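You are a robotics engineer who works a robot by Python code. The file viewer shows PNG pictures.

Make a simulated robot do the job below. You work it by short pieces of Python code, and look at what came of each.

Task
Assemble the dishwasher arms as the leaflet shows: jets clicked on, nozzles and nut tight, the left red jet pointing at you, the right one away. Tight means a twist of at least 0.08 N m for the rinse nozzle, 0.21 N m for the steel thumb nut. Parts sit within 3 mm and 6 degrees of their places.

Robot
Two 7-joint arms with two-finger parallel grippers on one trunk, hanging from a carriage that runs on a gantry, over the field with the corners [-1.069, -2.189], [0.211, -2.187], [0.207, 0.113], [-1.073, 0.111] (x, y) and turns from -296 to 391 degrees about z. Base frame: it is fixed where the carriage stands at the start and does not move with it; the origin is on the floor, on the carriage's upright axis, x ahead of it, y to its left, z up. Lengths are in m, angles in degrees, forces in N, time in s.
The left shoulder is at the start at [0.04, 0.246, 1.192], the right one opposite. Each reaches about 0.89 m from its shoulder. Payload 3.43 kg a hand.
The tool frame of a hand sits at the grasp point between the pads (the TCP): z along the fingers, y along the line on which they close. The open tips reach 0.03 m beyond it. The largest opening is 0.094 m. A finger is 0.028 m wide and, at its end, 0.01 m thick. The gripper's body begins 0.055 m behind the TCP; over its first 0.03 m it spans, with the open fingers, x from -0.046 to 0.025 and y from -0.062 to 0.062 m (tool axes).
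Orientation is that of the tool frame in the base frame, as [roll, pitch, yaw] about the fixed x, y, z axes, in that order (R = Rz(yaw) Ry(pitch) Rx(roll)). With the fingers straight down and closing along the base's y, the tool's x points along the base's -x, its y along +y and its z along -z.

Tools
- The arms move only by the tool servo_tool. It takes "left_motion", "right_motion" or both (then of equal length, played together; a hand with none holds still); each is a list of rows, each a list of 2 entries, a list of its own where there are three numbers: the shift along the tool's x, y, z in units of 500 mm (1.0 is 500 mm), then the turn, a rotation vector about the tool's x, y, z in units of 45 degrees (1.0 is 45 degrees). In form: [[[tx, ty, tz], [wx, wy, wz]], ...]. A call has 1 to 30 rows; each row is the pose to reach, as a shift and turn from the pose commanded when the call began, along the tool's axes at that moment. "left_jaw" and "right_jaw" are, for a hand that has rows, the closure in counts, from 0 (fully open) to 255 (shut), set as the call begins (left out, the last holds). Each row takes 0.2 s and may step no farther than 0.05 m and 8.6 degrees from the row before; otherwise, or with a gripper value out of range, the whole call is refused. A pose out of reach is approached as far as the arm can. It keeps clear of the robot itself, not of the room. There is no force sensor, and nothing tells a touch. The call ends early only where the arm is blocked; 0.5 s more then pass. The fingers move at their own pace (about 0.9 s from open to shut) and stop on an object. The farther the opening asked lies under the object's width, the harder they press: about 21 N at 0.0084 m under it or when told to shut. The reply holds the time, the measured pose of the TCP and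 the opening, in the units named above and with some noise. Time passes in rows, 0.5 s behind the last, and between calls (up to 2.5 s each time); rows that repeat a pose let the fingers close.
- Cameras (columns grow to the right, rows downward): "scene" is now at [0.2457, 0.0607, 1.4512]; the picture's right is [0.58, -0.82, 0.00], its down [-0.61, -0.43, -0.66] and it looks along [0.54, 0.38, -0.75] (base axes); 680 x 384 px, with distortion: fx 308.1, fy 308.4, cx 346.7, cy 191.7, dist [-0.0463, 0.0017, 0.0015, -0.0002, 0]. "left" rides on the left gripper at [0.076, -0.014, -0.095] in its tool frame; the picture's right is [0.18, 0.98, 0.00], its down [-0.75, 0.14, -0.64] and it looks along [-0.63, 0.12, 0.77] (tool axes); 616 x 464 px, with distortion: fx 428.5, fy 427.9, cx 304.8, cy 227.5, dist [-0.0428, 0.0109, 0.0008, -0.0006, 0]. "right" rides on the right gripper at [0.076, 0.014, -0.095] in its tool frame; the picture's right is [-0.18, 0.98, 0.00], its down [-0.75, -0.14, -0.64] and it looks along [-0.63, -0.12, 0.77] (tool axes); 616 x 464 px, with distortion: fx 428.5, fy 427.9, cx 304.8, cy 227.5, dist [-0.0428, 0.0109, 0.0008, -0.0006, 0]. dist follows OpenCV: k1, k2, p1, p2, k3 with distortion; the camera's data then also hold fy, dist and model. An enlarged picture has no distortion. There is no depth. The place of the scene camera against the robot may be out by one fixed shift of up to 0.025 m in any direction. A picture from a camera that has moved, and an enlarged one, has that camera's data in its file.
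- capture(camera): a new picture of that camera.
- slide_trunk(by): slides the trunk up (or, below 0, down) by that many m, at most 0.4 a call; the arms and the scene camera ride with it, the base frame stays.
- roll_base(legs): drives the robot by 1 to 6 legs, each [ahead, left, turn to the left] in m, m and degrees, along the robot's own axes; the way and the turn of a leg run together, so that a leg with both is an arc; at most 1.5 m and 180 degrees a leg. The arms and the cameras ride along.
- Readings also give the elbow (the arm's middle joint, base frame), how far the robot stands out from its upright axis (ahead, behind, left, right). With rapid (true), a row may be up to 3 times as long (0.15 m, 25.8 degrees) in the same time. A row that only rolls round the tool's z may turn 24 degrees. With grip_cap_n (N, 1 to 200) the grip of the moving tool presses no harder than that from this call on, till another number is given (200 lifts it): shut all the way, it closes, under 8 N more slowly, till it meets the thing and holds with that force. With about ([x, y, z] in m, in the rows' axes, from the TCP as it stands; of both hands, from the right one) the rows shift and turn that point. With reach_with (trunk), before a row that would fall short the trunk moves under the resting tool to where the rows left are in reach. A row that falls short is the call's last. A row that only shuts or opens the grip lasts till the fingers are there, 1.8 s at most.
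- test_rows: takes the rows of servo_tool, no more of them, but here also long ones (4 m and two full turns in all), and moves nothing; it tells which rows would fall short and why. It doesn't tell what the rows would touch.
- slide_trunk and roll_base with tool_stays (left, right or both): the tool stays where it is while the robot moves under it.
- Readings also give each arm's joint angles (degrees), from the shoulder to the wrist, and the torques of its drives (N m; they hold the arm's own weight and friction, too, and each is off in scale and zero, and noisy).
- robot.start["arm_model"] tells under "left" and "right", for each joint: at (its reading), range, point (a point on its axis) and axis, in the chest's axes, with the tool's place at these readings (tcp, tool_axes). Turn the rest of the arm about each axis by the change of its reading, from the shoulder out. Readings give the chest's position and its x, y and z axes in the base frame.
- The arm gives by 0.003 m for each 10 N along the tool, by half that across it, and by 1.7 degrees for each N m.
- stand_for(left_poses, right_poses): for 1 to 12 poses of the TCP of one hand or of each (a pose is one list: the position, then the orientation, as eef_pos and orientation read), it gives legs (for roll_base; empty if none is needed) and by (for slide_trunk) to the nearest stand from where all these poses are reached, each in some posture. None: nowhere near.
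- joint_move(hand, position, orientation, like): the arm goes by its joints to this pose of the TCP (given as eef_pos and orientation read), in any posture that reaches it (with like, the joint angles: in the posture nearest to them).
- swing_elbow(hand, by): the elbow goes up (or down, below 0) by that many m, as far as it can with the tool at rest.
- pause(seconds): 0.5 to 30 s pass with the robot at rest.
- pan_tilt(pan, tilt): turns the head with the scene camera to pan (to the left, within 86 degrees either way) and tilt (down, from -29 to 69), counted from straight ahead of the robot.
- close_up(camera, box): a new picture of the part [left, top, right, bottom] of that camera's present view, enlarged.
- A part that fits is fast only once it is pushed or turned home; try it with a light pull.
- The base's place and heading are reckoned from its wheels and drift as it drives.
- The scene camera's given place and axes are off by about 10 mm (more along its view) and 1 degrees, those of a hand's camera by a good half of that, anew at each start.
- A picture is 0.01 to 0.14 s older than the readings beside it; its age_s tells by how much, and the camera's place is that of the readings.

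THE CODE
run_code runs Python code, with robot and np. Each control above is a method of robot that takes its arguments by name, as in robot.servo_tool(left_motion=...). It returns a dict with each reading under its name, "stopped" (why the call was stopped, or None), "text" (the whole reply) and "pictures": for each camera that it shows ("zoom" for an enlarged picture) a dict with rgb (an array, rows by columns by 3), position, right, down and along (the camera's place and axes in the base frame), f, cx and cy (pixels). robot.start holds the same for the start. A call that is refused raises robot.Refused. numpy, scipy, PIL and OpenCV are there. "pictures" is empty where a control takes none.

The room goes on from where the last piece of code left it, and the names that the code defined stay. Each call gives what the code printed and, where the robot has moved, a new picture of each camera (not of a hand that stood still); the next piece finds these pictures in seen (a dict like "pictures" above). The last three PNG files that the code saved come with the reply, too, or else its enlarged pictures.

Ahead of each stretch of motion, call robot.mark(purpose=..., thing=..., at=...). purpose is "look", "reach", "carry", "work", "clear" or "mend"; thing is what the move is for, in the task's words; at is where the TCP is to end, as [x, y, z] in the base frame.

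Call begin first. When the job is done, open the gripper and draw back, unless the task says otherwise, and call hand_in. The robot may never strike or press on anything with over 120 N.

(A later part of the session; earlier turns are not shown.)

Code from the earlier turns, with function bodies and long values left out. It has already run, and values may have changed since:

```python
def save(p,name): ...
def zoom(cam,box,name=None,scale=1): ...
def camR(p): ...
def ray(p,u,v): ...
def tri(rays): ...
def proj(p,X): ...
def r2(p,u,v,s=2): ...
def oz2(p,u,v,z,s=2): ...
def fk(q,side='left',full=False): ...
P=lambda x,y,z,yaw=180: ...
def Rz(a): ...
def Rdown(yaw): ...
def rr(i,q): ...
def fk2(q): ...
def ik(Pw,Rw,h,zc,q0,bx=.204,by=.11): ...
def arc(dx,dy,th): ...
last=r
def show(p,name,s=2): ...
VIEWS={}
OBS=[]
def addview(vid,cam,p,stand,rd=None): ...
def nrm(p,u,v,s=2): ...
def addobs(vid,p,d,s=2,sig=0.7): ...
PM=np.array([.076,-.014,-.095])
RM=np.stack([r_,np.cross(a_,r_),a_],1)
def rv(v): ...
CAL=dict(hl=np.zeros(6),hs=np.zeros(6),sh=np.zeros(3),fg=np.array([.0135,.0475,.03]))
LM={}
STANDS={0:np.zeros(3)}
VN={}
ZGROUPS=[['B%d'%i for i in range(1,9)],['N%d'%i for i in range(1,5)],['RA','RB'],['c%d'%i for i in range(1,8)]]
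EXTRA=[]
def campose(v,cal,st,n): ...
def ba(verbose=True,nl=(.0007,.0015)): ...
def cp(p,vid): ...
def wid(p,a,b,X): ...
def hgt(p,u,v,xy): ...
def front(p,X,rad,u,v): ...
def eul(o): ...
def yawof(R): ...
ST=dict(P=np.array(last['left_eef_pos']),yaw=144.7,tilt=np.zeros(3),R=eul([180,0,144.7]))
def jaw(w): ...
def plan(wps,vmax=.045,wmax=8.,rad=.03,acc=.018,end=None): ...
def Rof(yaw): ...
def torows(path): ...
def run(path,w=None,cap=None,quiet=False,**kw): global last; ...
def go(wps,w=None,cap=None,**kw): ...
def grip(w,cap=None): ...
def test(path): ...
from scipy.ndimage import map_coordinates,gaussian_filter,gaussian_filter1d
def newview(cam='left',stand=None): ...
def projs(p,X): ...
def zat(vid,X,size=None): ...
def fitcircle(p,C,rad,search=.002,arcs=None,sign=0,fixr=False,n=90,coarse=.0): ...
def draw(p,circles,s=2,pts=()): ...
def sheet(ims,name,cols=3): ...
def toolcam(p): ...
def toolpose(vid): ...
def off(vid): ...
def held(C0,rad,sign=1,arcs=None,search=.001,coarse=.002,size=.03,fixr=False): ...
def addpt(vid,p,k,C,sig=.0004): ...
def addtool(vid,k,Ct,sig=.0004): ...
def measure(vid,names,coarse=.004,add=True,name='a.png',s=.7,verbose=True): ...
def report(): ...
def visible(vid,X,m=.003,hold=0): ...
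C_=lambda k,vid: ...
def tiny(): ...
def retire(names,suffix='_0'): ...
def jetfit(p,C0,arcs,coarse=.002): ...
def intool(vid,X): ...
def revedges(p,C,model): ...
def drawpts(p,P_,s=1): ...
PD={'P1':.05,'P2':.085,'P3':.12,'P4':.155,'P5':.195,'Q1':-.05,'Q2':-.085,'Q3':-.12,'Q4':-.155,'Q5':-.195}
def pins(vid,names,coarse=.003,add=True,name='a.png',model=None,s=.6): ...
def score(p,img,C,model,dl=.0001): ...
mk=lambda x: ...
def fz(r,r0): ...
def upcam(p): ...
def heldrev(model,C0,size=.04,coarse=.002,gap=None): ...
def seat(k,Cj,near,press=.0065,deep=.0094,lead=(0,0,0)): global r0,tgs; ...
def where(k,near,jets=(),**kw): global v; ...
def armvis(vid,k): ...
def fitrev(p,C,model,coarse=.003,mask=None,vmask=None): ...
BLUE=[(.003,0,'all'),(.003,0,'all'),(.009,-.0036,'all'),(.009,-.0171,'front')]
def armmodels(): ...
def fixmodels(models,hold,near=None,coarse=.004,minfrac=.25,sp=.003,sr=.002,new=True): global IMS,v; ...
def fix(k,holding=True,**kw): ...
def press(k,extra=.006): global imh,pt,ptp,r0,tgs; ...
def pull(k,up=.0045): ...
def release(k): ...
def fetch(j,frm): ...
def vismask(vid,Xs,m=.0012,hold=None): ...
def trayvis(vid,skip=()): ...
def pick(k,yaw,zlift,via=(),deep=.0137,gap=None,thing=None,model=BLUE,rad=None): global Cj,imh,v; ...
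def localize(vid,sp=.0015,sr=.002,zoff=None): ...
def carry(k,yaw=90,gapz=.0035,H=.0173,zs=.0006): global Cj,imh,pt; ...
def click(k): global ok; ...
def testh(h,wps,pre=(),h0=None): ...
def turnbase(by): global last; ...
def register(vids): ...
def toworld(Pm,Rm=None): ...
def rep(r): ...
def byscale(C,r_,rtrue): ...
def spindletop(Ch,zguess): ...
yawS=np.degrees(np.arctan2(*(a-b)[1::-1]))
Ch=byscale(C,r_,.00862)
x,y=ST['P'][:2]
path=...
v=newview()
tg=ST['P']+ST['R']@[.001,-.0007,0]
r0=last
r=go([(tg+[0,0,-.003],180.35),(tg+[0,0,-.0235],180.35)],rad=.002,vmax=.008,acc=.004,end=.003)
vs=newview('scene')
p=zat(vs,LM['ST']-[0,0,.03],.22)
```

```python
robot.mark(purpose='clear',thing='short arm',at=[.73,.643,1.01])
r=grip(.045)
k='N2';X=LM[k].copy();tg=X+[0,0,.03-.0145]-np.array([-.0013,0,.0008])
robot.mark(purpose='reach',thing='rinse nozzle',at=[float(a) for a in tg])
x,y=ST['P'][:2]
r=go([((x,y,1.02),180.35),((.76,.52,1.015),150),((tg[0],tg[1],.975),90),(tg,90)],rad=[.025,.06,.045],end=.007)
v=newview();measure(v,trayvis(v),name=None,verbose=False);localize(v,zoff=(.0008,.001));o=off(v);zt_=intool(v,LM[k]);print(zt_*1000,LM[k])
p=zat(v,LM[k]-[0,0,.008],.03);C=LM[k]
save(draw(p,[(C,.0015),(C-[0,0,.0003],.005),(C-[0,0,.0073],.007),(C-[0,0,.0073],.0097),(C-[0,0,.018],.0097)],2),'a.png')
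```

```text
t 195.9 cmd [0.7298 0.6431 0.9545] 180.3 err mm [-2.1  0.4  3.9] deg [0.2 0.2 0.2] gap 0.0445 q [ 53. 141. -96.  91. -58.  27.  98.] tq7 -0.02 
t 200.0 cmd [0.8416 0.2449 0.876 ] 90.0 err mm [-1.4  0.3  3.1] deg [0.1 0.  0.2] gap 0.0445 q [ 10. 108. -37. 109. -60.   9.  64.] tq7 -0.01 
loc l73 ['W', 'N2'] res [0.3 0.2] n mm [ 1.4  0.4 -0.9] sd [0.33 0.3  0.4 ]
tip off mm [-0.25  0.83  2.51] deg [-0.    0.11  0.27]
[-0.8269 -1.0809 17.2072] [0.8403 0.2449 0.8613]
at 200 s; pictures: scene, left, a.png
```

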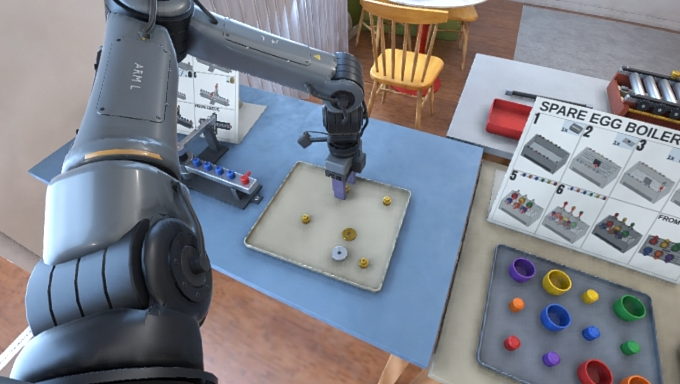

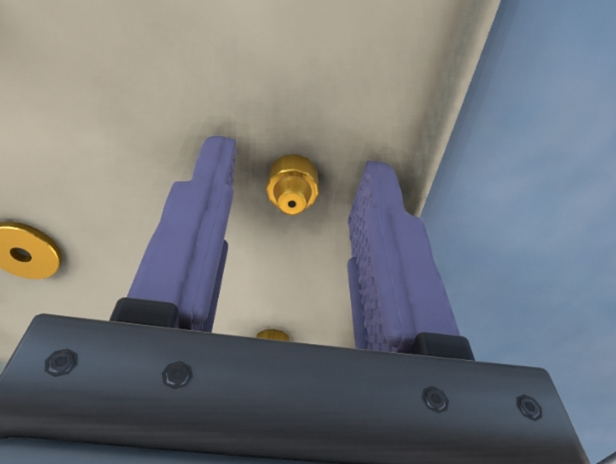

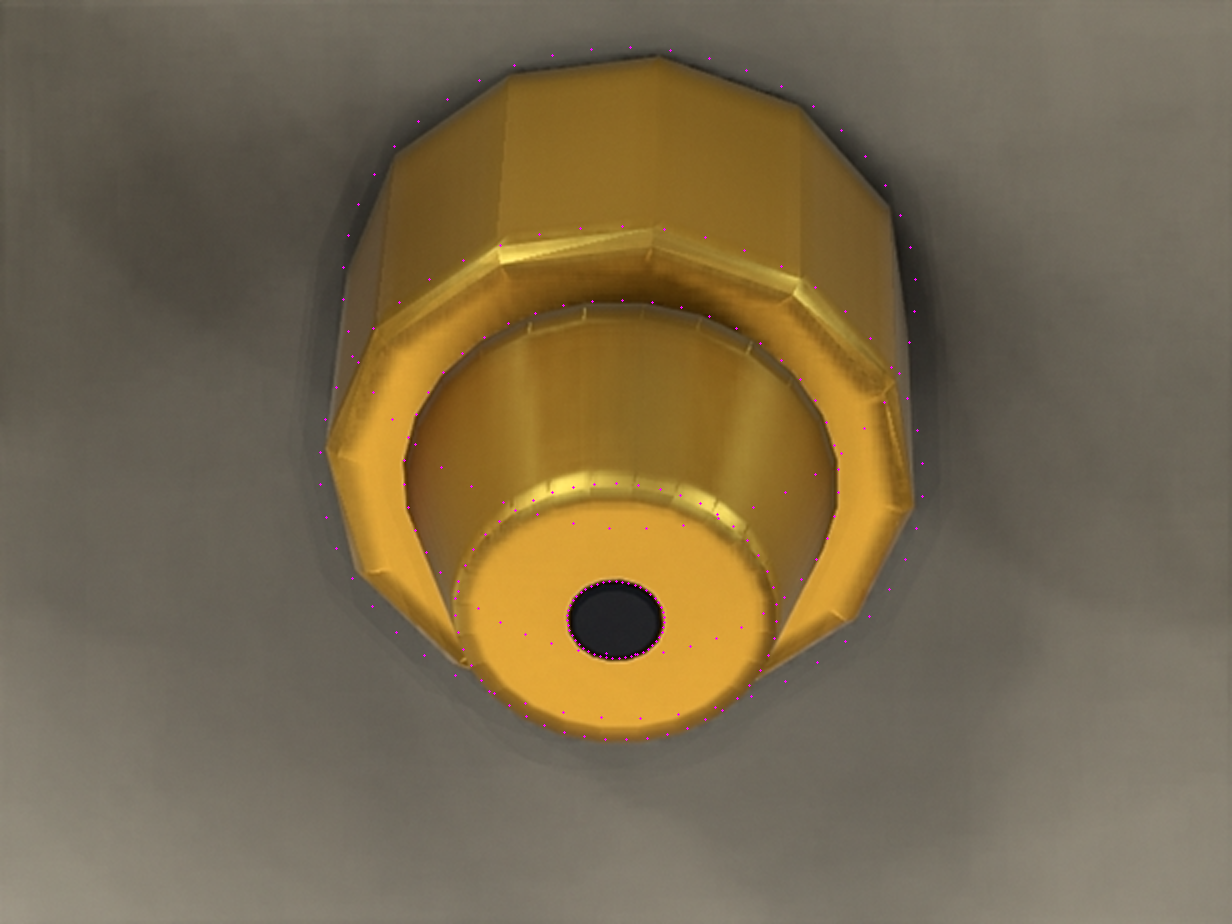

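```python
def polyphase(p,C,Rc,dzs,mask=None,n=12):
    img=gaussian_filter(p['rgb'].astype(float),(1,1,0))
    def samp(Y):
        u=projs(p,Y);return np.stack([map_coordinates(img[...,c],[u[:,1],u[:,0]],order=1,mode='nearest') for c in range(3)],1)
    e=p['position'][:2]-C[:2];a0=np.arctan2(e[1],e[0]);best=[]
    for ph in np.arange(0,360/n,.5):
        X=[];N=[]
        for i in range(n):
            a=np.radians(ph+i*360/n);b=a+2*np.pi/n;m_=(a+b)/2;nn=np.array([np.cos(m_),np.sin(m_),0]);A=Rc*np.array([np.cos(a),np.sin(a),0]);B=Rc*np.array([np.cos(b),np.sin(b),0])
            for dz,part in dzs:
                c_=np.cos(m_-a0)
                if (part=='front' and c_<.2) or (part=='side' and c_<-.7) or (part=='back' and c_>-.1): continue
                for t in np.linspace(0,1,6): X.append(C+A+(B-A)*t+[0,0,dz]);N.append(nn)
        X=np.array(X);N=np.array(N)
        if mask is not None: k_=mask(X);X=X[k_];N=N[k_]
        best.append((np.sqrt(np.linalg.norm(samp(X+N*.00012)-samp(X-N*.00012),axis=1)).mean(),ph,X))
    sc,ph,X=max(best,key=lambda b:b[0]);return ph,sc/np.median([b[0] for b in best]),X
NZ=[(-.0076,'side'),(-.0175,'front')]
ph,q,X=polyphase(p,LM[k],.00955,NZ);print(ph,q)
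def flatyaw(ph,yaw,n=12):
    s=360/n;want=ph+s/2+90   # tool y along a flat's normal
    return yaw+((want-yaw+s/2)%s-s/2)
ye=yawof(toolpose(v)[1])-ST['yaw'];y2=flatyaw(ph,ST['yaw']+ye)-ye;print(y2)
save(drawpts(p,X,1),'b.png')
tg=ST['P']+ST['R']@[zt_[0],zt_[1],zt_[2]-.0152]
r=run([((ST['P']+tg)/2,(ST['yaw']+y2)/2),(tg,y2)]+[(tg,y2)]*3,w=0)
NOZ=[(.0015,0,'all'),(.0015,0,'all'),(.005,-.0004,'back')]
v=newview();measure(v,trayvis(v),name=None,verbose=False);localize(v,zoff=(.0025,.0007));zt_=intool(v,LM[k]);print(zt_*1000)
Cj,imh=heldrev(NOZ,zt_*[0,0,1]);save(imh,'a.png')
```

```text
4.5 1.3295379291401237
79.22819822043165
t 201.3 cmd [0.8405 0.2441 0.874 ] 79.2 err mm [-2.5  1.2  3.3] deg [0.1 0.1 0.1] gap 0.0175 q [  9. 108. -36. 109. -59.   9.  54.] tq7 0.03 
loc l74 ['W', 'N2'] res [0.4 0.3] n mm [ 0.5  0.7 -0.1] sd [0.3  0.32 0.41]
[-1.2116  0.0121 15.5987]
held [-1.26 -0.02 15.6 ] q 3.64
at 201 s; pictures: scene, left, b.png, a.png
```

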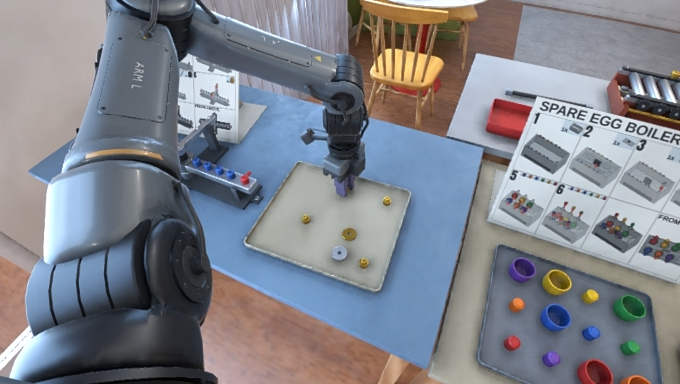

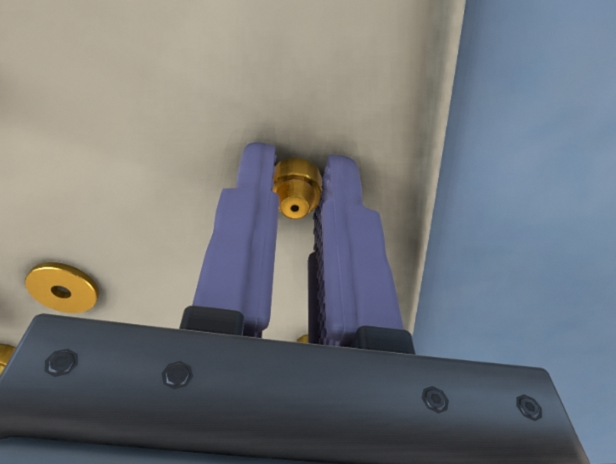

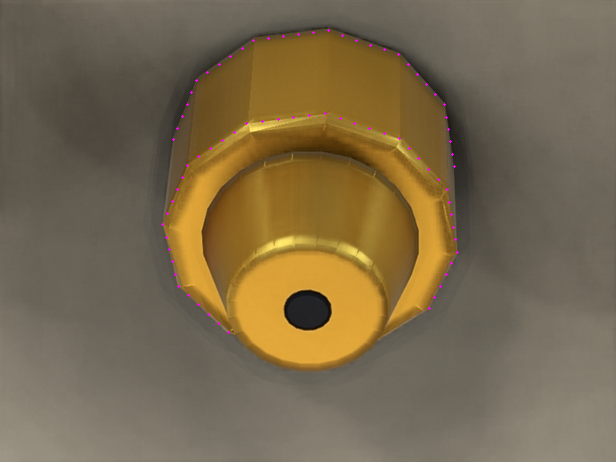

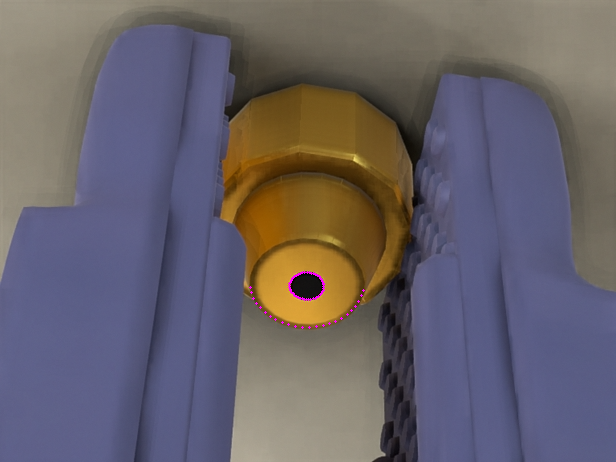

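```python
retire(['N2'])
SD={'U2':-.125,'U1':-.075,'T1':.075,'T2':.125}
for k_,d in SD.items(): LM[k_]=np.array([LM['ST'][0]+d,LM['ST'][1]+d*.003,.9461])
def eccent(yaw,C=None): 
    C=Cj if C is None else C;return Rdown(yaw)@[C[0],C[1],0]
X=LM['T1'];yaw0=238;OFF2=np.array([-.0012,0,.0025])
tg=X+[0,0,.016+.0178+Cj[2]]-OFF2-eccent(yaw0)
robot.mark(purpose='carry',thing='rinse nozzle onto the inner far stud',at=[float(tg[0]),float(tg[1]),.975])
x,y=ST['P'][:2]
path=plan([((x,y,.95),ST['yaw']+10),((.81,.50,1.03),200),((tg[0],tg[1],1.03),yaw0),(tg,yaw0)],rad=[.04,.06,.02],end=.006)
test(path[2::3]+[(tg,yaw0),(tg-[0,0,.02],yaw0),(tg-[0,0,.02],yaw0-110),(tg-[0,0,.02],yaw0-220),(tg-[0,0,.02],yaw0-330)])
r=run(path)
v=newview();measure(v,[q for q in['JP1','JP2','JP3','JP4','JQ1'] if vismask(v,LM[q],m=.004)[0]],name=None,coarse=.004);localize(v,sp=.002);o=off(v)
ims=[]
for k_ in('T1','T2'):
    p=zat(v,LM[k_]-[0,0,.004],.02);ims.append(draw(p,[(LM[k_],.002),(LM[k_]-[0,0,.009],.003)],1))
sheet(ims,'a.png')
```

```text
every row is in reach
t 206.9 cmd [0.8055 0.6431 0.993 ] 238.0 err mm [-1.9  1.   4. ] deg [ 0.4  0.2 -0. ] gap 0.0175 q [ 49. 131. -86.  74. -69.  32. 150.] tq7 -0.06 
JP1 d mm [-0.15 -2.44  0.  ] r 3.01 inl 1.0 
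JP2 d mm [-0.33 -2.55  0.  ] r 3.03 inl 1.0 
JP3 d mm [-0.52 -2.67  0.  ] r 3.04 inl 1.0 
JP4 d mm [-0.69 -2.82  0.  ] r 3.05 inl 1.0 
loc l75 ['JP1', 'JP2', 'JP3', 'JP4'] res [0.7 0.2 0.3 0.7] n mm [-0.1  1.7  0.8] sd [0.47 0.39 0.77]
tip off mm [-1.82  0.6   2.71] deg [ 0.26  0.26 -0.23]
at 207 s; pictures: scene, left, a.png
```

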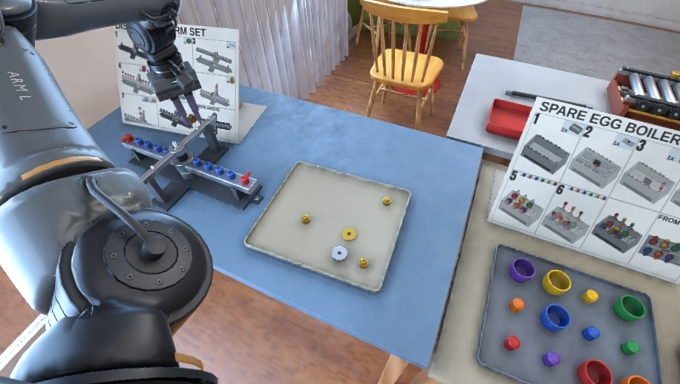

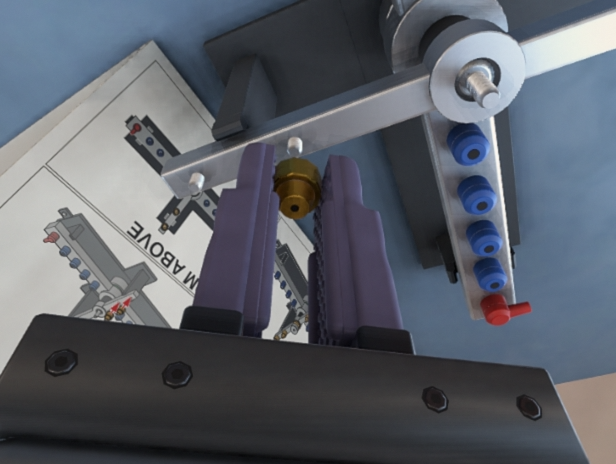

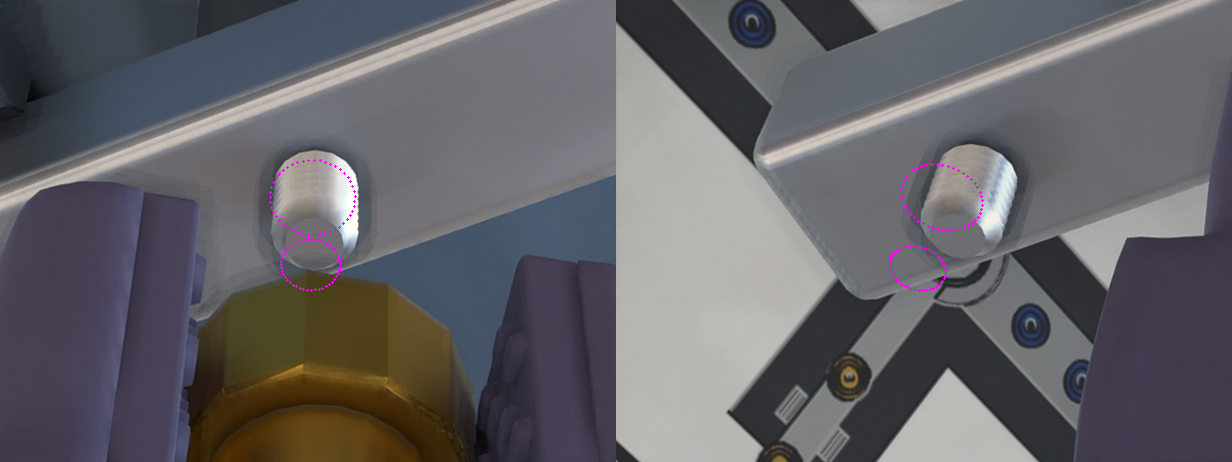

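```python
STUD=[(.002,0,'all'),(.003,-.0012,'all'),('side',.003,-.0015,-.0078),(.003,-.0082,'front')]
measure(v,['ST'],name=None,coarse=.003)
localize(v,sp=.002)
pT={};ims=[]
for k_,(u_,v_) in dict(T1=(314,250),T2=(334,238)).items():
    p=zat(v,LM[k_]-[0,0,.004],.02);C,q,X=fitrev(p,LM[k_]+[-.0008,-.0012,0]+([-.002,0,0] if k_=='T2' else np.zeros(3)),STUD,.003);pT[k_]=ray(p,*projs(p,C)[0]);ims.append(drawpts(p,C+X,1)[100:330,190:440]);print(k_,C,q)
vs=newview('scene');VN[vs]=np.zeros(6)
measure(vs,['JP2','JP3','JP4','JQ1','JQ2','JQ3','JQ4','N1','N3','N4','W'],name=None,coarse=.005,verbose=False)
p=zat(vs,LM['ST'],.03);C,rad,_,inl=fitcircle(p,LM['ST'],.003,.0005,coarse=.004);print(C-LM['ST'],rad,inl)
localize(vs,sp=.004,sr=.005)
pS_={}
for k_ in SD:
    p=zat(vs,LM[k_]-[0,0,.004],.03);C,q,X=fitrev(p,LM[k_]-[0,0,.002],STUD,.005);pS_[k_]=ray(p,*projs(p,C)[0]);ims.append(drawpts(p,C+X,2)[270:500,555:805]);print(k_,C,q)
for k_ in pT: print(k_,tri([pT[k_],pS_[k_]]))
sheet(ims,'a.png',6)
```

```text
ST d mm [ 0.46 -1.43  0.  ] r 2.95 inl 0.98 
loc l75 ['JP1', 'JP2', 'JP3', 'JP4', 'ST'] res [3.5 1.8 0.3 1.6 3.5] n mm [-0.7  3.5  1.1] sd [0.48 0.5  1.21]
T1 [0.8039 0.644  0.9461] 2.229338491118734
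T2 [0.8508 0.6442 0.9461] 2.1242679095785255
JP2 d mm [-0.49  1.75  0.  ] r 3.07 inl 0.57 BAD
JP3 d mm [-0.58  1.89  0.  ] r 3.03 inl 0.56 BAD
JP4 d mm [-0.85  2.09  0.  ] r 3.02 inl 0.57 BAD
JQ1 d mm [0.34 1.12 0.  ] r 3.04 inl 0.7 BAD
JQ3 d mm [0.66 0.76 0.  ] r 3.0 inl 0.78 BAD
[-0.0035 -0.0038  0.    ] 0.00299816623621021 0.5666666666666667
loc s76 ['JQ2', 'JQ4', 'N1', 'N3', 'N4', 'W'] res [0.5 1.1 1.3 0.4 0.2 0.3] n mm [ 0.5  2.8 -0.7] sd [1.67 1.45 1.79]
U2 [0.6091 0.6484 0.9441] 1.343705045842402
U1 [0.6535 0.6432 0.9441] 2.7201770531611826
T1 [0.8041 0.6448 0.9441] 1.862829758238332
T2 [0.8512 0.6454 0.9441] 2.008078042605074
T1 (array([0.8045, 0.6453, 0.9437]), [np.float64(3.482616509701481e-05), np.float64(3.482616509685949e-05)])
T2 (array([0.8516, 0.6454, 0.944 ]), [np.float64(0.00034895508039640467), np.float64(0.00034895508039647357)])
at 207 s; pictures: a.png
```

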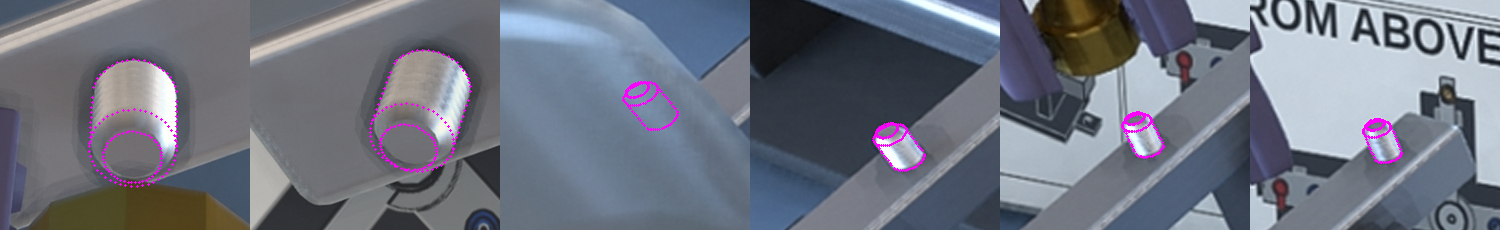

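```python
def vnum(s): return int(s[1:])
def moving(k): return (k[0] in 'PQJ' and not k.endswith('_0')) or k in('HUB','SHO')
OBS[:]=[o_ for o_ in OBS if not(moving(o_[1]) and vnum(o_[0])<70)]
OBS[:]=[o_ for o_ in OBS if not(o_[0] in('l34','l35','l40','l74') and o_[1].endswith('_0') and False)]
def addray(vid,k,ry,sig):
    P_,R_=campose(VIEWS[vid],CAL,STANDS,VN.get(vid));c=R_.T@ry[1];OBS.append((vid,k,c[:2]/c[2],sig))
for k_ in pT: addray(v,k_,pT[k_],.0005)
for k_ in('U1','T1','T2'): addray(vs,k_,pS_[k_],.0003)
for k_ in('JP2','JP3','JP4','JQ1','JQ3'):
    p=zat(vs,LM[k_],.03);C,q,X=fitrev(p,LM[k_],BLUE,.004);addpt(vs,p,k_,C,.0003)
for k_ in SD: LM[k_][2]=.944
LM['T2'][0]=.852;LM['U2'][0]=.608
JN=['JP1','JP2','JP3','JP4','JQ1','JQ2','JQ3','JQ4']
ZGROUPS.append(JN);ZGROUPS.append(['U1','T1','T2'])
def armline(L):
    P_=np.array([L[k][:2] for k in JN]);d=np.array([PD[k[1:]] for k in JN]);c=np.polyfit(d,P_,1)
    return np.r_[(P_-np.outer(d,c[0])-c[1]).ravel()/.00015,(np.linalg.norm(c[0])-1)/.0005,(c[1]-L['ST'][:2])/.0005]
def shortline(L):
    P_=np.array([L[k][:2] for k in('U1','T1','T2')]);d=np.array([-.075,.075,.122]);c=np.polyfit(d,P_,1)
    return np.r_[(P_-np.outer(d,c[0])-c[1]).ravel()/.0002,(np.linalg.norm(c[0])-1)/.002,(c[1]-L['ST'][:2])/.0005]
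EXTRA[1:]=[armline,shortline]
OBS[:]=[o_ for o_ in OBS if not(o_[0]=='l74' and o_[1]=='N2_0')]
import time;t0=time.time();sd=ba(nl=(.001,.002));print(time.time()-t0)
for k_ in['ST','U1','T1','T2','JP1','JP4','JQ1','JQ4','N1','N3','N4','W','NUT']:print(k_,LM[k_],sd[k_])
o=off(v);print(intool(v,LM['T1'])*1000);tiny()
```

```text
rms 0.34941971322974874 hl [ 0.0032 -0.0059 -0.0115 -0.0105 -0.0005 -0.0004] sd [0.0002 0.0003 0.0007 0.0009 0.001  0.001 ] 
hs [ 0.0007  0.0037  0.0092 -0.0075 -0.0133  0.0073] [ 0.0033 -0.0014 -0.0097] fg [0.0136 0.0477 0.03  ] stands {0: array([-0.0004, -0.0003, -0.001 ]), 2: array([-0.    ,  0.    ,  0.0001])} cam in tool [ 0.0883 -0.0131 -0.1001]
finger res [ 0.0023 -0.0257 -0.0836 -0.6035 -0.4024 -0.0164 -0.3804  0.7272 -0.6056 -0.0669 -0.7801 -0.3356]
6.147719621658325
ST [0.7303 0.6432 0.9565] [0.0005 0.0004 0.0007]
U1 [0.6548 0.6425 0.9452] [0.0006 0.0006 0.0009]
T1 [0.8048 0.6439 0.9452] [0.0005 0.0005 0.0009]
T2 [0.8519 0.6443 0.9452] [0.0006 0.0006 0.0009]
JP1 [0.7301 0.6935 0.9146] [0.0005 0.0005 0.0009]
JP4 [0.7292 0.7985 0.9146] [0.0007 0.0005 0.0009]
JQ1 [0.7308 0.5936 0.9146] [0.0005 0.0005 0.0009]
JQ4 [0.7315 0.4885 0.9146] [0.0004 0.0005 0.0009]
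N1 [0.7235 0.2903 0.8612] [0.0003 0.0004 0.0007]
N3 [0.8476 0.1393 0.8612] [0.0004 0.0005 0.0007]
N4 [0.6771 0.128  0.8612] [0.0004 0.0005 0.0007]
W [0.7305 0.1847 0.8472] [0.0003 0.0004 0.0007]
NUT [0.6737 0.1811 0.8587] [0.0004 0.0004 0.0007]
tip off mm [-1.83  0.25  3.74] deg [ 0.33  0.31 -0.03]
[-1.0409 -0.8371 51.5408]
at 207 s; pictures: z.png
```

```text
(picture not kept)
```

```python
LM['U2']=LM['U1']+(LM['U1']-LM['T1'])*47/150
Cj=Cj+(PM+RM@CAL['hl'][:3])-np.array([.0888,-.0132,-.1011]);Cj,imh=heldrev(NOZ,Cj)
HN=.0178
pt=intool(v,LM['T1']);Tt,Rt_=toolpose(v);d=Rt_@np.r_[(pt-Cj)[:2]*.7,pt[2]-Cj[2]-HN-.002]
r=go([(ST['P']+d,ST['yaw'])],vmax=.008,acc=.006,end=.003)
STM=[(.00297,0,'all'),(.004,-.0013,'front'),('side',.004,-.002,-.012)]
SFREE=['U2','U1','T1','T2'];SDONE=[]
def smodels(skip=None):
    d={q:STUD for q in SFREE if q!=skip};d.update({q:BLUE for q in JN});d['ST']=STM
    d.update({'M'+q:NOZ for q in SDONE});return d
def sfix(k,hold=True,**kw):
    fixmodels(smodels(k),(Cj[0],Cj[2]+.004,Cj[2]+HN,.0095) if hold else None,near=LM[k],minfrac=.6,**kw)
    pt=intool(v,LM[k]);print(k,'in tool',np.round(pt*1000,2));return pt
pt=sfix('T1');print('miss',(pt-Cj)[:2]*1000,'gap',(pt[2]-Cj[2]-HN)*1000)
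p=zat(v,LM['T1'],.02);sheet(IMS+[drawpts(p,LM['T1']+revedges(p,LM['T1'],STUD)[0],1)[80:311,150:458]],'a.png',4)
```

```text
held [-2.03  0.14 16.65] q 4.24
t 207.9 cmd [0.8056 0.6423 0.9779] 238.0 err mm [-0.1  0.5  4.6] deg [0.5 0.2 0. ] gap 0.0175 q [ 50. 130. -87.  75. -68.  30. 150.] tq7 -0.03 
loc l77 ['T2', 'JP1', 'JP2', 'JP3', 'ST'] res [0.3 0.1 0.1 0.1 0.2] n mm [-0.9 -0.2 -0.4] sd [0.27 0.19 0.23]
T1 in tool [-2.28  0.52 36.4 ]
miss [-0.2537  0.3846] gap 1.9531199091906113
at 208 s; pictures: scene, left, a.png
```

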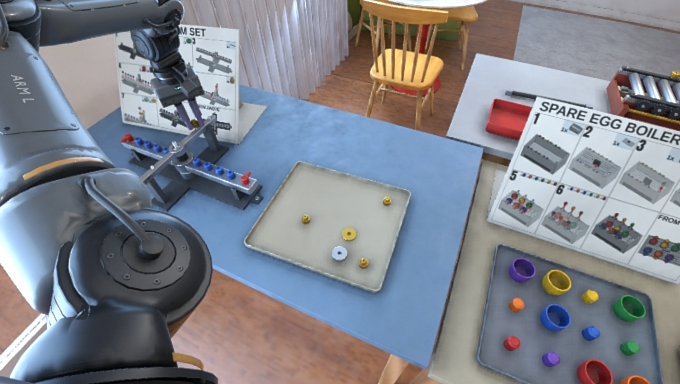

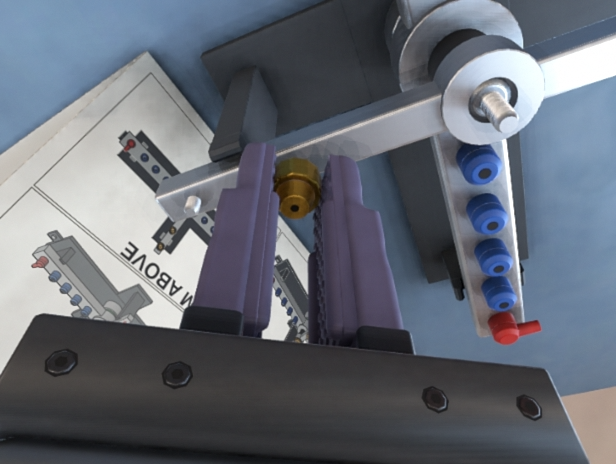

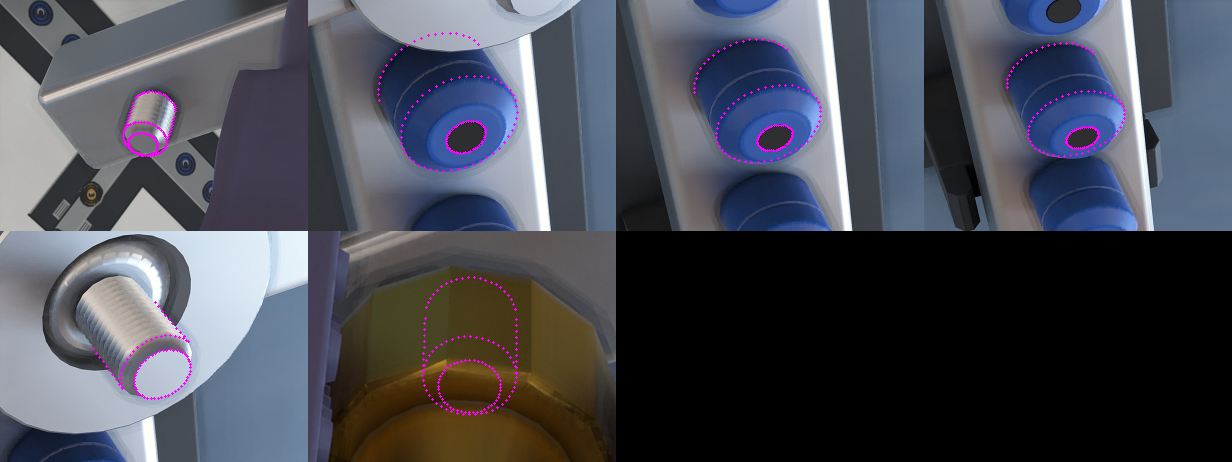

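```python
r0=last;Tt,Rt_=toolpose(v);d=Rt_@np.r_[(pt-Cj)[:2],0];p0=ST['P']+d;y=ST['yaw']
robot.mark(purpose='work',thing='rinse nozzle, screwed on',at=[float(p0[0]),float(p0[1]),float(p0[2]-.01)])
r=run([(p0-[0,0,z],y) for z in(.0015,.0035,.005,.0055)]);print('F',fz(r,r0))
def state(k,hold=True):
    global pt,Cn,imh
    pt=sfix(k,hold);Cn,imh=heldrev(NOZ,Cj if hold else pt-[0,0,.012],coarse=.004)
    # along the ray of the nozzle's hole, where it meets the stud's axis
    c=PM+RM@CAL['hl'][:3];t=(pt[0]-c[0])/(Cn[0]-c[0]);zt=c[2]+t*(Cn[2]-c[2])
    print('depth on stud (by axis) %.2f'%((zt+HN-pt[2])*1000),'(by grip) %.2f'%((Cj[2]+HN-pt[2])*1000) if hold else '','dy %.2f'%((c[1]+t*(Cn[1]-c[1])-pt[1])*1000));return zt+HN-pt[2]
state('T1');save(imh,'a.png')
```

```text
t 209.0 cmd [0.8054 0.6427 0.9724] 238.0 err mm [-1.2  0.5  5.1] deg [0.3 0.1 0.1] gap 0.0175 q [ 51. 130. -88.  75. -67.  30. 150.] tq7 -0.01 
F [0.2433 0.382  0.772 ]
loc l78 ['T2', 'JP1', 'JP2', 'JP3', 'ST'] res [0.7 0.2 0.2 0.5 0.7] n mm [0.2 0.5 0.1] sd [0.28 0.19 0.22]
T1 in tool [-1.44  0.07 31.37]
held [-1.97  0.12 16.65] q 3.55
depth on stud (by axis) 2.38 (by grip) 3.07 dy -0.03
at 209 s; pictures: scene, left, a.png
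```

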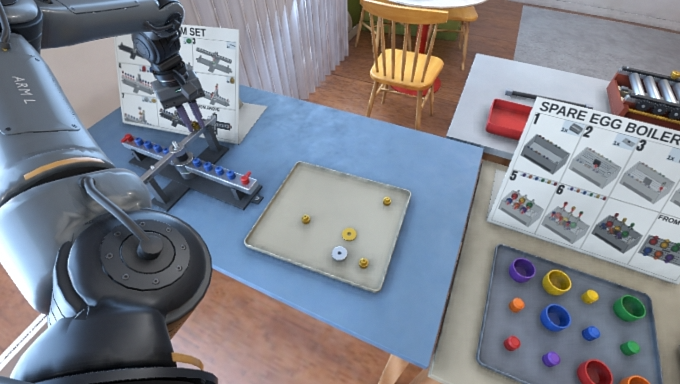

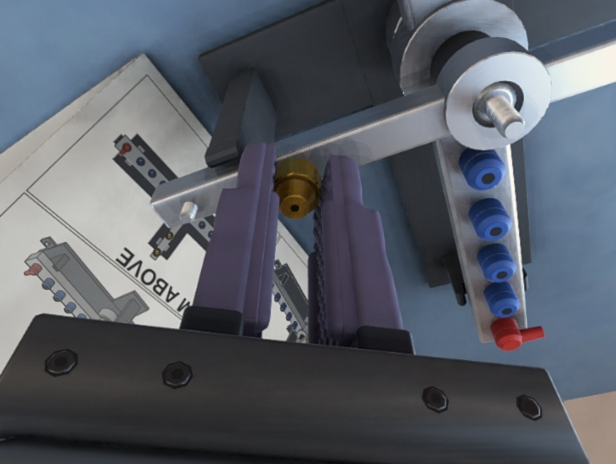

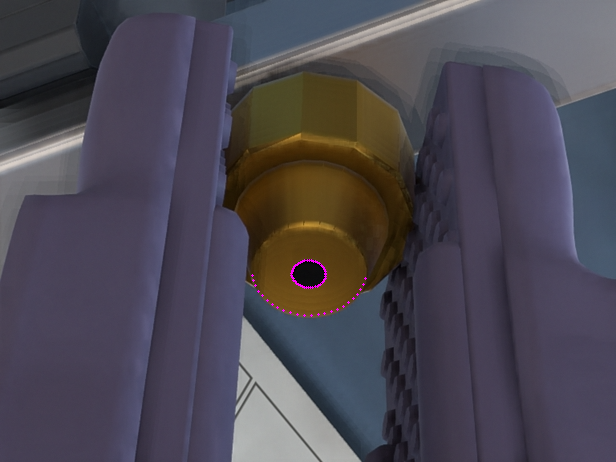

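```python
r=run([(ST['P']-[0,0,.0015],y)]);print('F',fz(r,r0))
state('T1');tiny()
```

```text
t 209.5 cmd [0.8054 0.6427 0.9709] 238.0 err mm [-0.5  0.5  2.8] deg [0.3 0.4 0.1] gap 0.0173 q [ 51. 130. -88.  75. -67.  30. 150.] tq7 -0.07 
F [0.1201 0.1183 0.4081]
loc l79 ['T2', 'JP1', 'JP2', 'JP3', 'ST'] res [0.6 0.5 0.2 0.3 0.6] n mm [0.1 1.3 0.1] sd [0.26 0.18 0.22]
T1 in tool [-1.48 -0.09 29.27]
held [-2.29  0.16 16.65] q 3.59
depth on stud (by axis) 4.13 (by grip) 5.17 dy 0.13
at 210 s; pictures: scene, z.png
```

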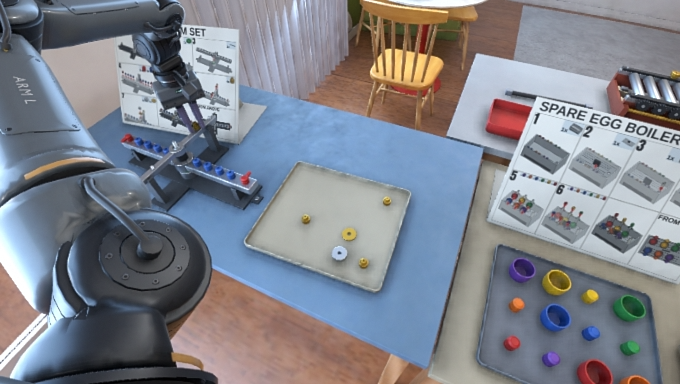

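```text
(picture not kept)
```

```python
r=run([(ST['P']-[0,0,.0015],y)]);print('F',fz(r,r0))
state('T1');save(imh,'a.png')
```

```text
t 210.0 cmd [0.8054 0.6427 0.9694] 238.0 err mm [0.4 0.2 4.9] deg [0.3 0.3 0. ] gap 0.0172 q [ 51. 129. -88.  74. -67.  30. 150.] tq7 0.0 
F [-0.9619 -0.3414  1.9834]
loc l80 ['T2', 'JP1', 'JP2', 'JP3', 'ST'] res [0.9 0.4 0.2 0.7 0.8] n mm [-0.8 -1.2  0.3] sd [0.28 0.19 0.22]
T1 in tool [-1.31  0.   28.97]
held [-2.29  0.16 16.65] q 3.62
depth on stud (by axis) 4.22 (by grip) 5.48 dy 0.01
at 210 s; pictures: scene, a.png
```

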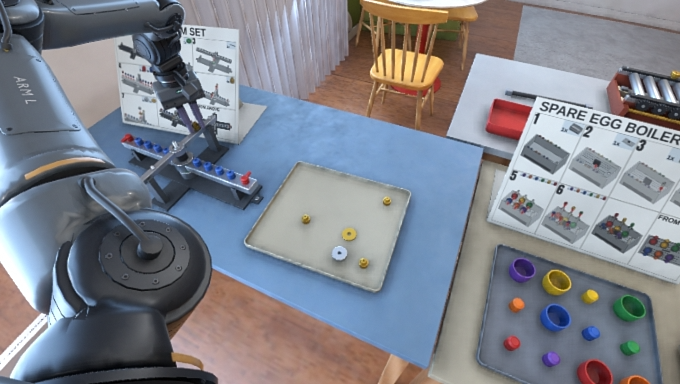

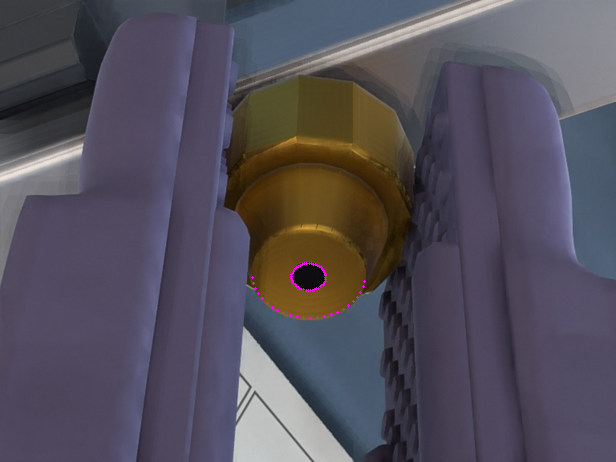

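```python
def steps(total,smax=23.5):
    n=int(np.ceil(abs(total)/smax+.8))
    w=np.ones(n)
    if n>3: w[0]=w[-1]=.6
    return np.cumsum(w)/w.sum()*total
def stroke(by,ecc,dz=0,w=None,cap=None,shift=(0,0,0),lead=0,quiet=False,ecc_end=None):
    y0=ST['yaw'];ax=ST['P']+eccent(y0,ecc);path=[(ST['P'],y0)]*lead
    for a in steps(by):
        f=a/by;path.append((ax-eccent(y0+a,ecc)+np.array([0,0,dz])*f+np.array(shift)*f,y0+a))
    try: return run(path,w,cap,quiet=quiet)
    except robot.Refused as e:
        print('refused:',str(e)[:150]);return run(path,w,cap,quiet=quiet,rapid=True)
ECC=np.array([-.0014,0])
r=stroke(-315,ECC,dz=-.0008,cap=14);print('F',fz(r,r0))
state('T1');save(imh,'a.png')
```

```text
t 213.3 cmd [0.8064 0.6425 0.9686] -77.0 err mm [-2.1 -0.1  3.5] deg [0.1 0.1 0.2] gap 0.0172 q [ -14.  126. -106.   81.   37.   42. -100.] tq7 -0.06 
F [  3.592   -1.5349 -16.9664]
loc l81 ['U1', 'T2', 'JQ1', 'JQ2', 'ST'] res [1.4 2.2 0.9 1.7 4.1] n mm [1.7 1.6 2. ] sd [0.39 0.61 0.29]
T1 in tool [-1.2  -0.14 27.58]
held [-2.29  0.2  16.65] q 3.48
depth on stud (by axis) 5.47 (by grip) 6.86 dy 0.17
at 213 s; pictures: scene, left, a.png
```

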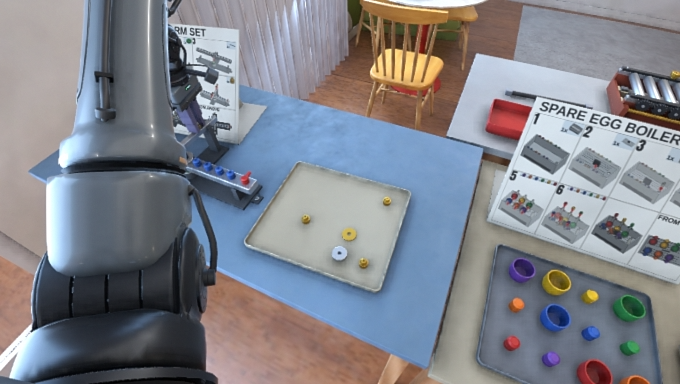

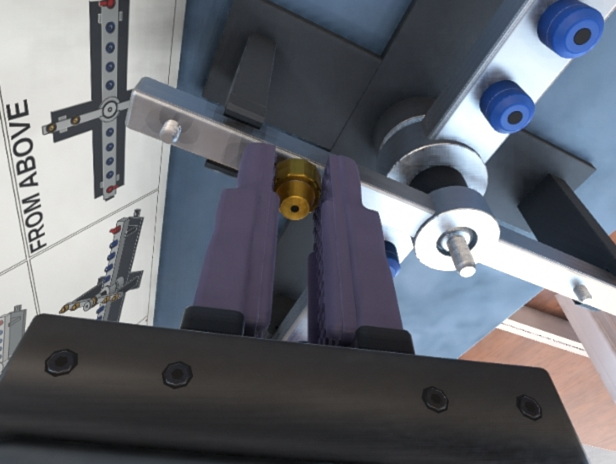

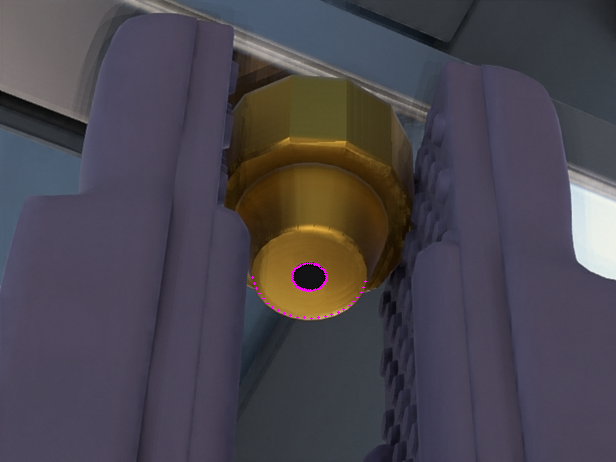

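```python
r=grip(.028)
r=stroke(300,np.zeros(2),shift=ST['R']@[-.0008,0,0])
state('T1',hold=False)
p=zat(v,LM['T1']+[0,0,.004],.03);save(p,'a.png')
```

```text
t 214.1 cmd [0.8064 0.6425 0.9686] -77.0 err mm [-0.9  0.4  1.7] deg [0.1 0.1 0.2] gap 0.0279 q [ -14.  126. -106.   81.   36.   42. -100.] tq7 -0.02 
t 217.3 cmd [0.8063 0.6433 0.9686] 223.0 err mm [-0.8  0.7  3.5] deg [ 0.3 -0.   0.5] gap 0.0279 q [ 49. 130. -89.  76. -63.  32. 138.] tq7 -0.01 
loc l82 ['JP1', 'JP2', 'JP3', 'ST'] res [0.4 0.5 0.9 0.7] n mm [-2.6  1.8 -0.4] sd [0.28 0.3  0.79]
T1 in tool [-0.48  0.44 27.51]
held [-0.34 -0.74 15.51] q 3.6
depth on stud (by axis) 5.98  dy -1.16
at 217 s; pictures: scene, left, a.png
```

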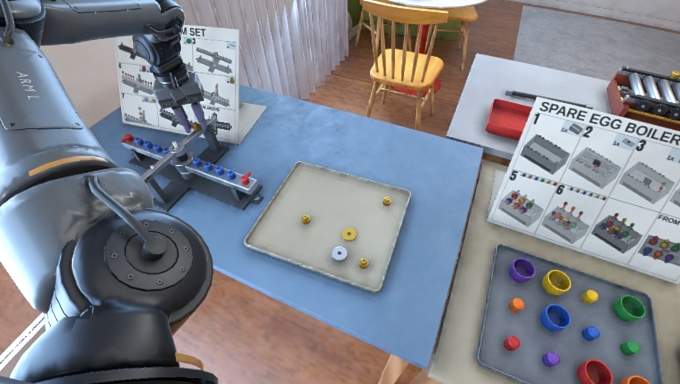

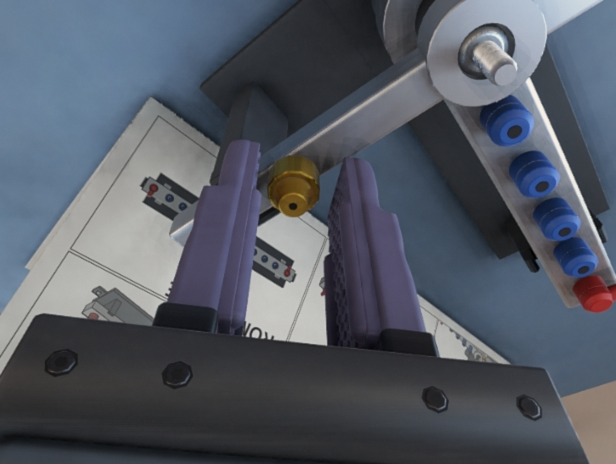

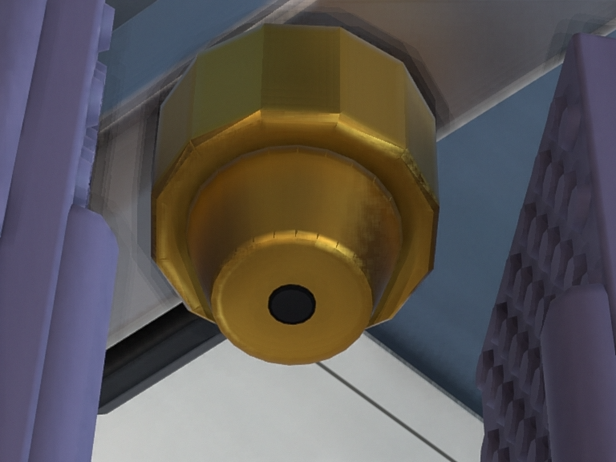

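```python
y=ST['yaw'];r=run([(ST['P']+ST['R']@[0,-.0006,0],y)]*3,w=0,cap=14)
Cj,imh=heldrev(NOZ,np.array([-.0005,0,.0155]));pa=zoom('left',[250,140,353,230])['rgb']
r=stroke(-300,Cj*[1,0,1],dz=-.0012)
Cn,imh=heldrev(NOZ,Cj);pb=zoom('left',[250,140,353,230])['rgb'];sheet([pa,pb],'a.png')
pt=sfix('T1');print('depth',(Cj[2]+HN-pt[2])*1000)
```

```text
t 218.6 cmd [0.8067 0.6428 0.9686] 223.0 err mm [0.2 0.4 4.5] deg [ 0.2 -0.1  0.1] gap 0.0181 q [ 48. 130. -89.  76. -63.  32. 138.] tq7 -0.02 
held [-0.24  0.06 15.5 ] q 4.18
t 221.8 cmd [0.8069 0.6428 0.9674] -77.0 err mm [-1.1  1.4  4.7] deg [ 0.  -0.2  0.1] gap 0.0181 q [ -13.  127. -106.   82.   35.   42. -101.] tq7 -0.12 
held [-0.38  0.04 15.5 ] q 4.33
loc l83 ['U1', 'T2', 'JQ1', 'JQ2', 'ST'] res [3.  7.7 1.2 0.9 3.5] n mm [1.7 0.9 0.4] sd [0.3  0.53 0.28]
T1 in tool [-0.82  0.09 26.55]
depth 6.7500273637181065
at 222 s; pictures: scene, left, a.png
```

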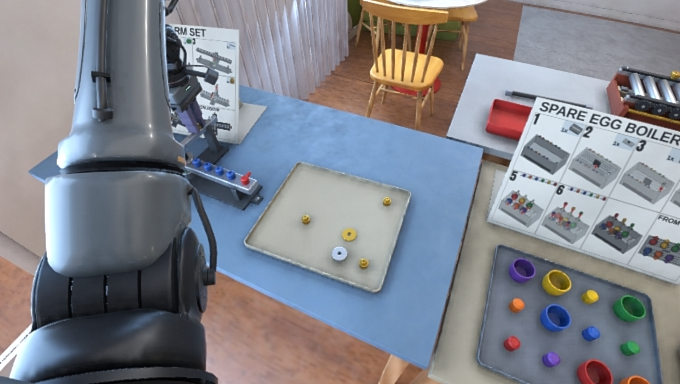

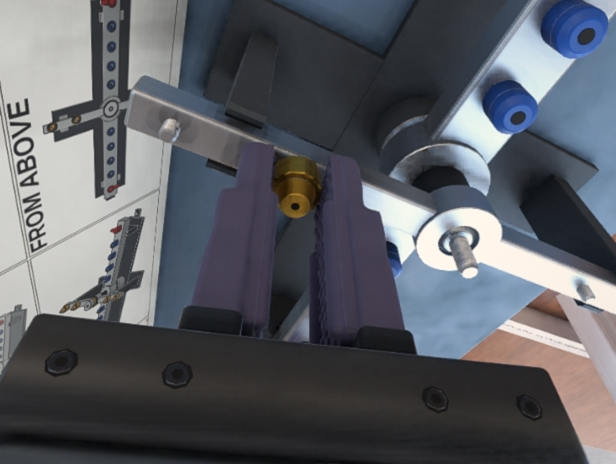

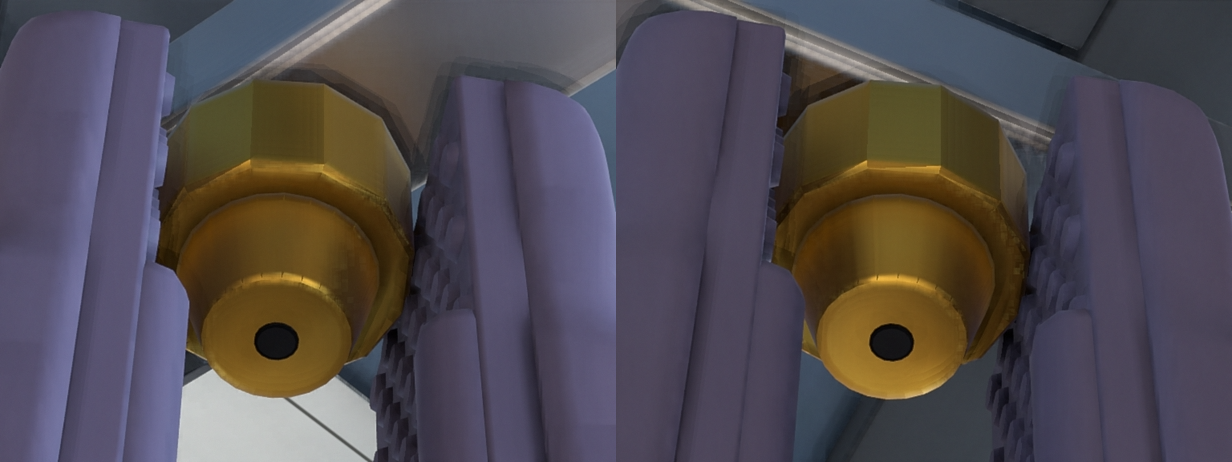

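```python
def depth_arm(vid,k,Cn,names):
    keep=list(OBS);n0=VN[vid].copy();OBS[:]=[o_ for o_ in OBS if o_[0]!=vid or o_[1] in names]
    localize(vid,sp=.003,sr=.003);pt=intool(vid,LM[k]);OBS[:]=keep;VN[vid]=n0
    c=PM+RM@CAL['hl'][:3];t=(pt[0]-c[0])/(Cn[0]-c[0]);zt=c[2]+t*(Cn[2]-c[2]);print(vid,pt*1000,'nozzle z',round(zt*1000,2),'depth %.2f'%((zt+HN-pt[2])*1000),'dy %.2f'%((c[1]+t*(Cn[1]-c[1])-pt[1])*1000));return zt+HN-pt[2]
depth_arm('l80','T1',np.array([-.00229,.00016,.01665]),['T2','ST'])
depth_arm('l81','T1',np.array([-.00229,.0002,.01665]),['U1','T2'])
depth_arm('l83','T1',Cn,['U1','T2'])
vs=newview('scene');p=zat(vs,LM['T1'],.03);save(p,'a.png')
```

```text
loc l80 ['T2', 'ST'] res [0.3 0.3] n mm [-0.5 -1.3  0.4] sd [0.55 0.4  0.33]
l80 [-1.3117  0.0259 29.026 ] nozzle z 15.39 depth 4.16 dy -0.01
loc l81 ['U1', 'T2'] res [0.5 0.4] n mm [1.7 0.8 1.6] sd [0.86 0.64 0.79]
l81 [-1.1489 -0.1019 27.7212] nozzle z 15.18 depth 5.26 dy 0.13
loc l83 ['U1', 'T2'] res [0.5 0.4] n mm [0.5 0.7 1.2] sd [0.83 0.61 0.75]
l83 [-0.5349 -0.246  27.3916] nozzle z 15.7 depth 6.11 dy 0.31
at 222 s; pictures: a.png
```

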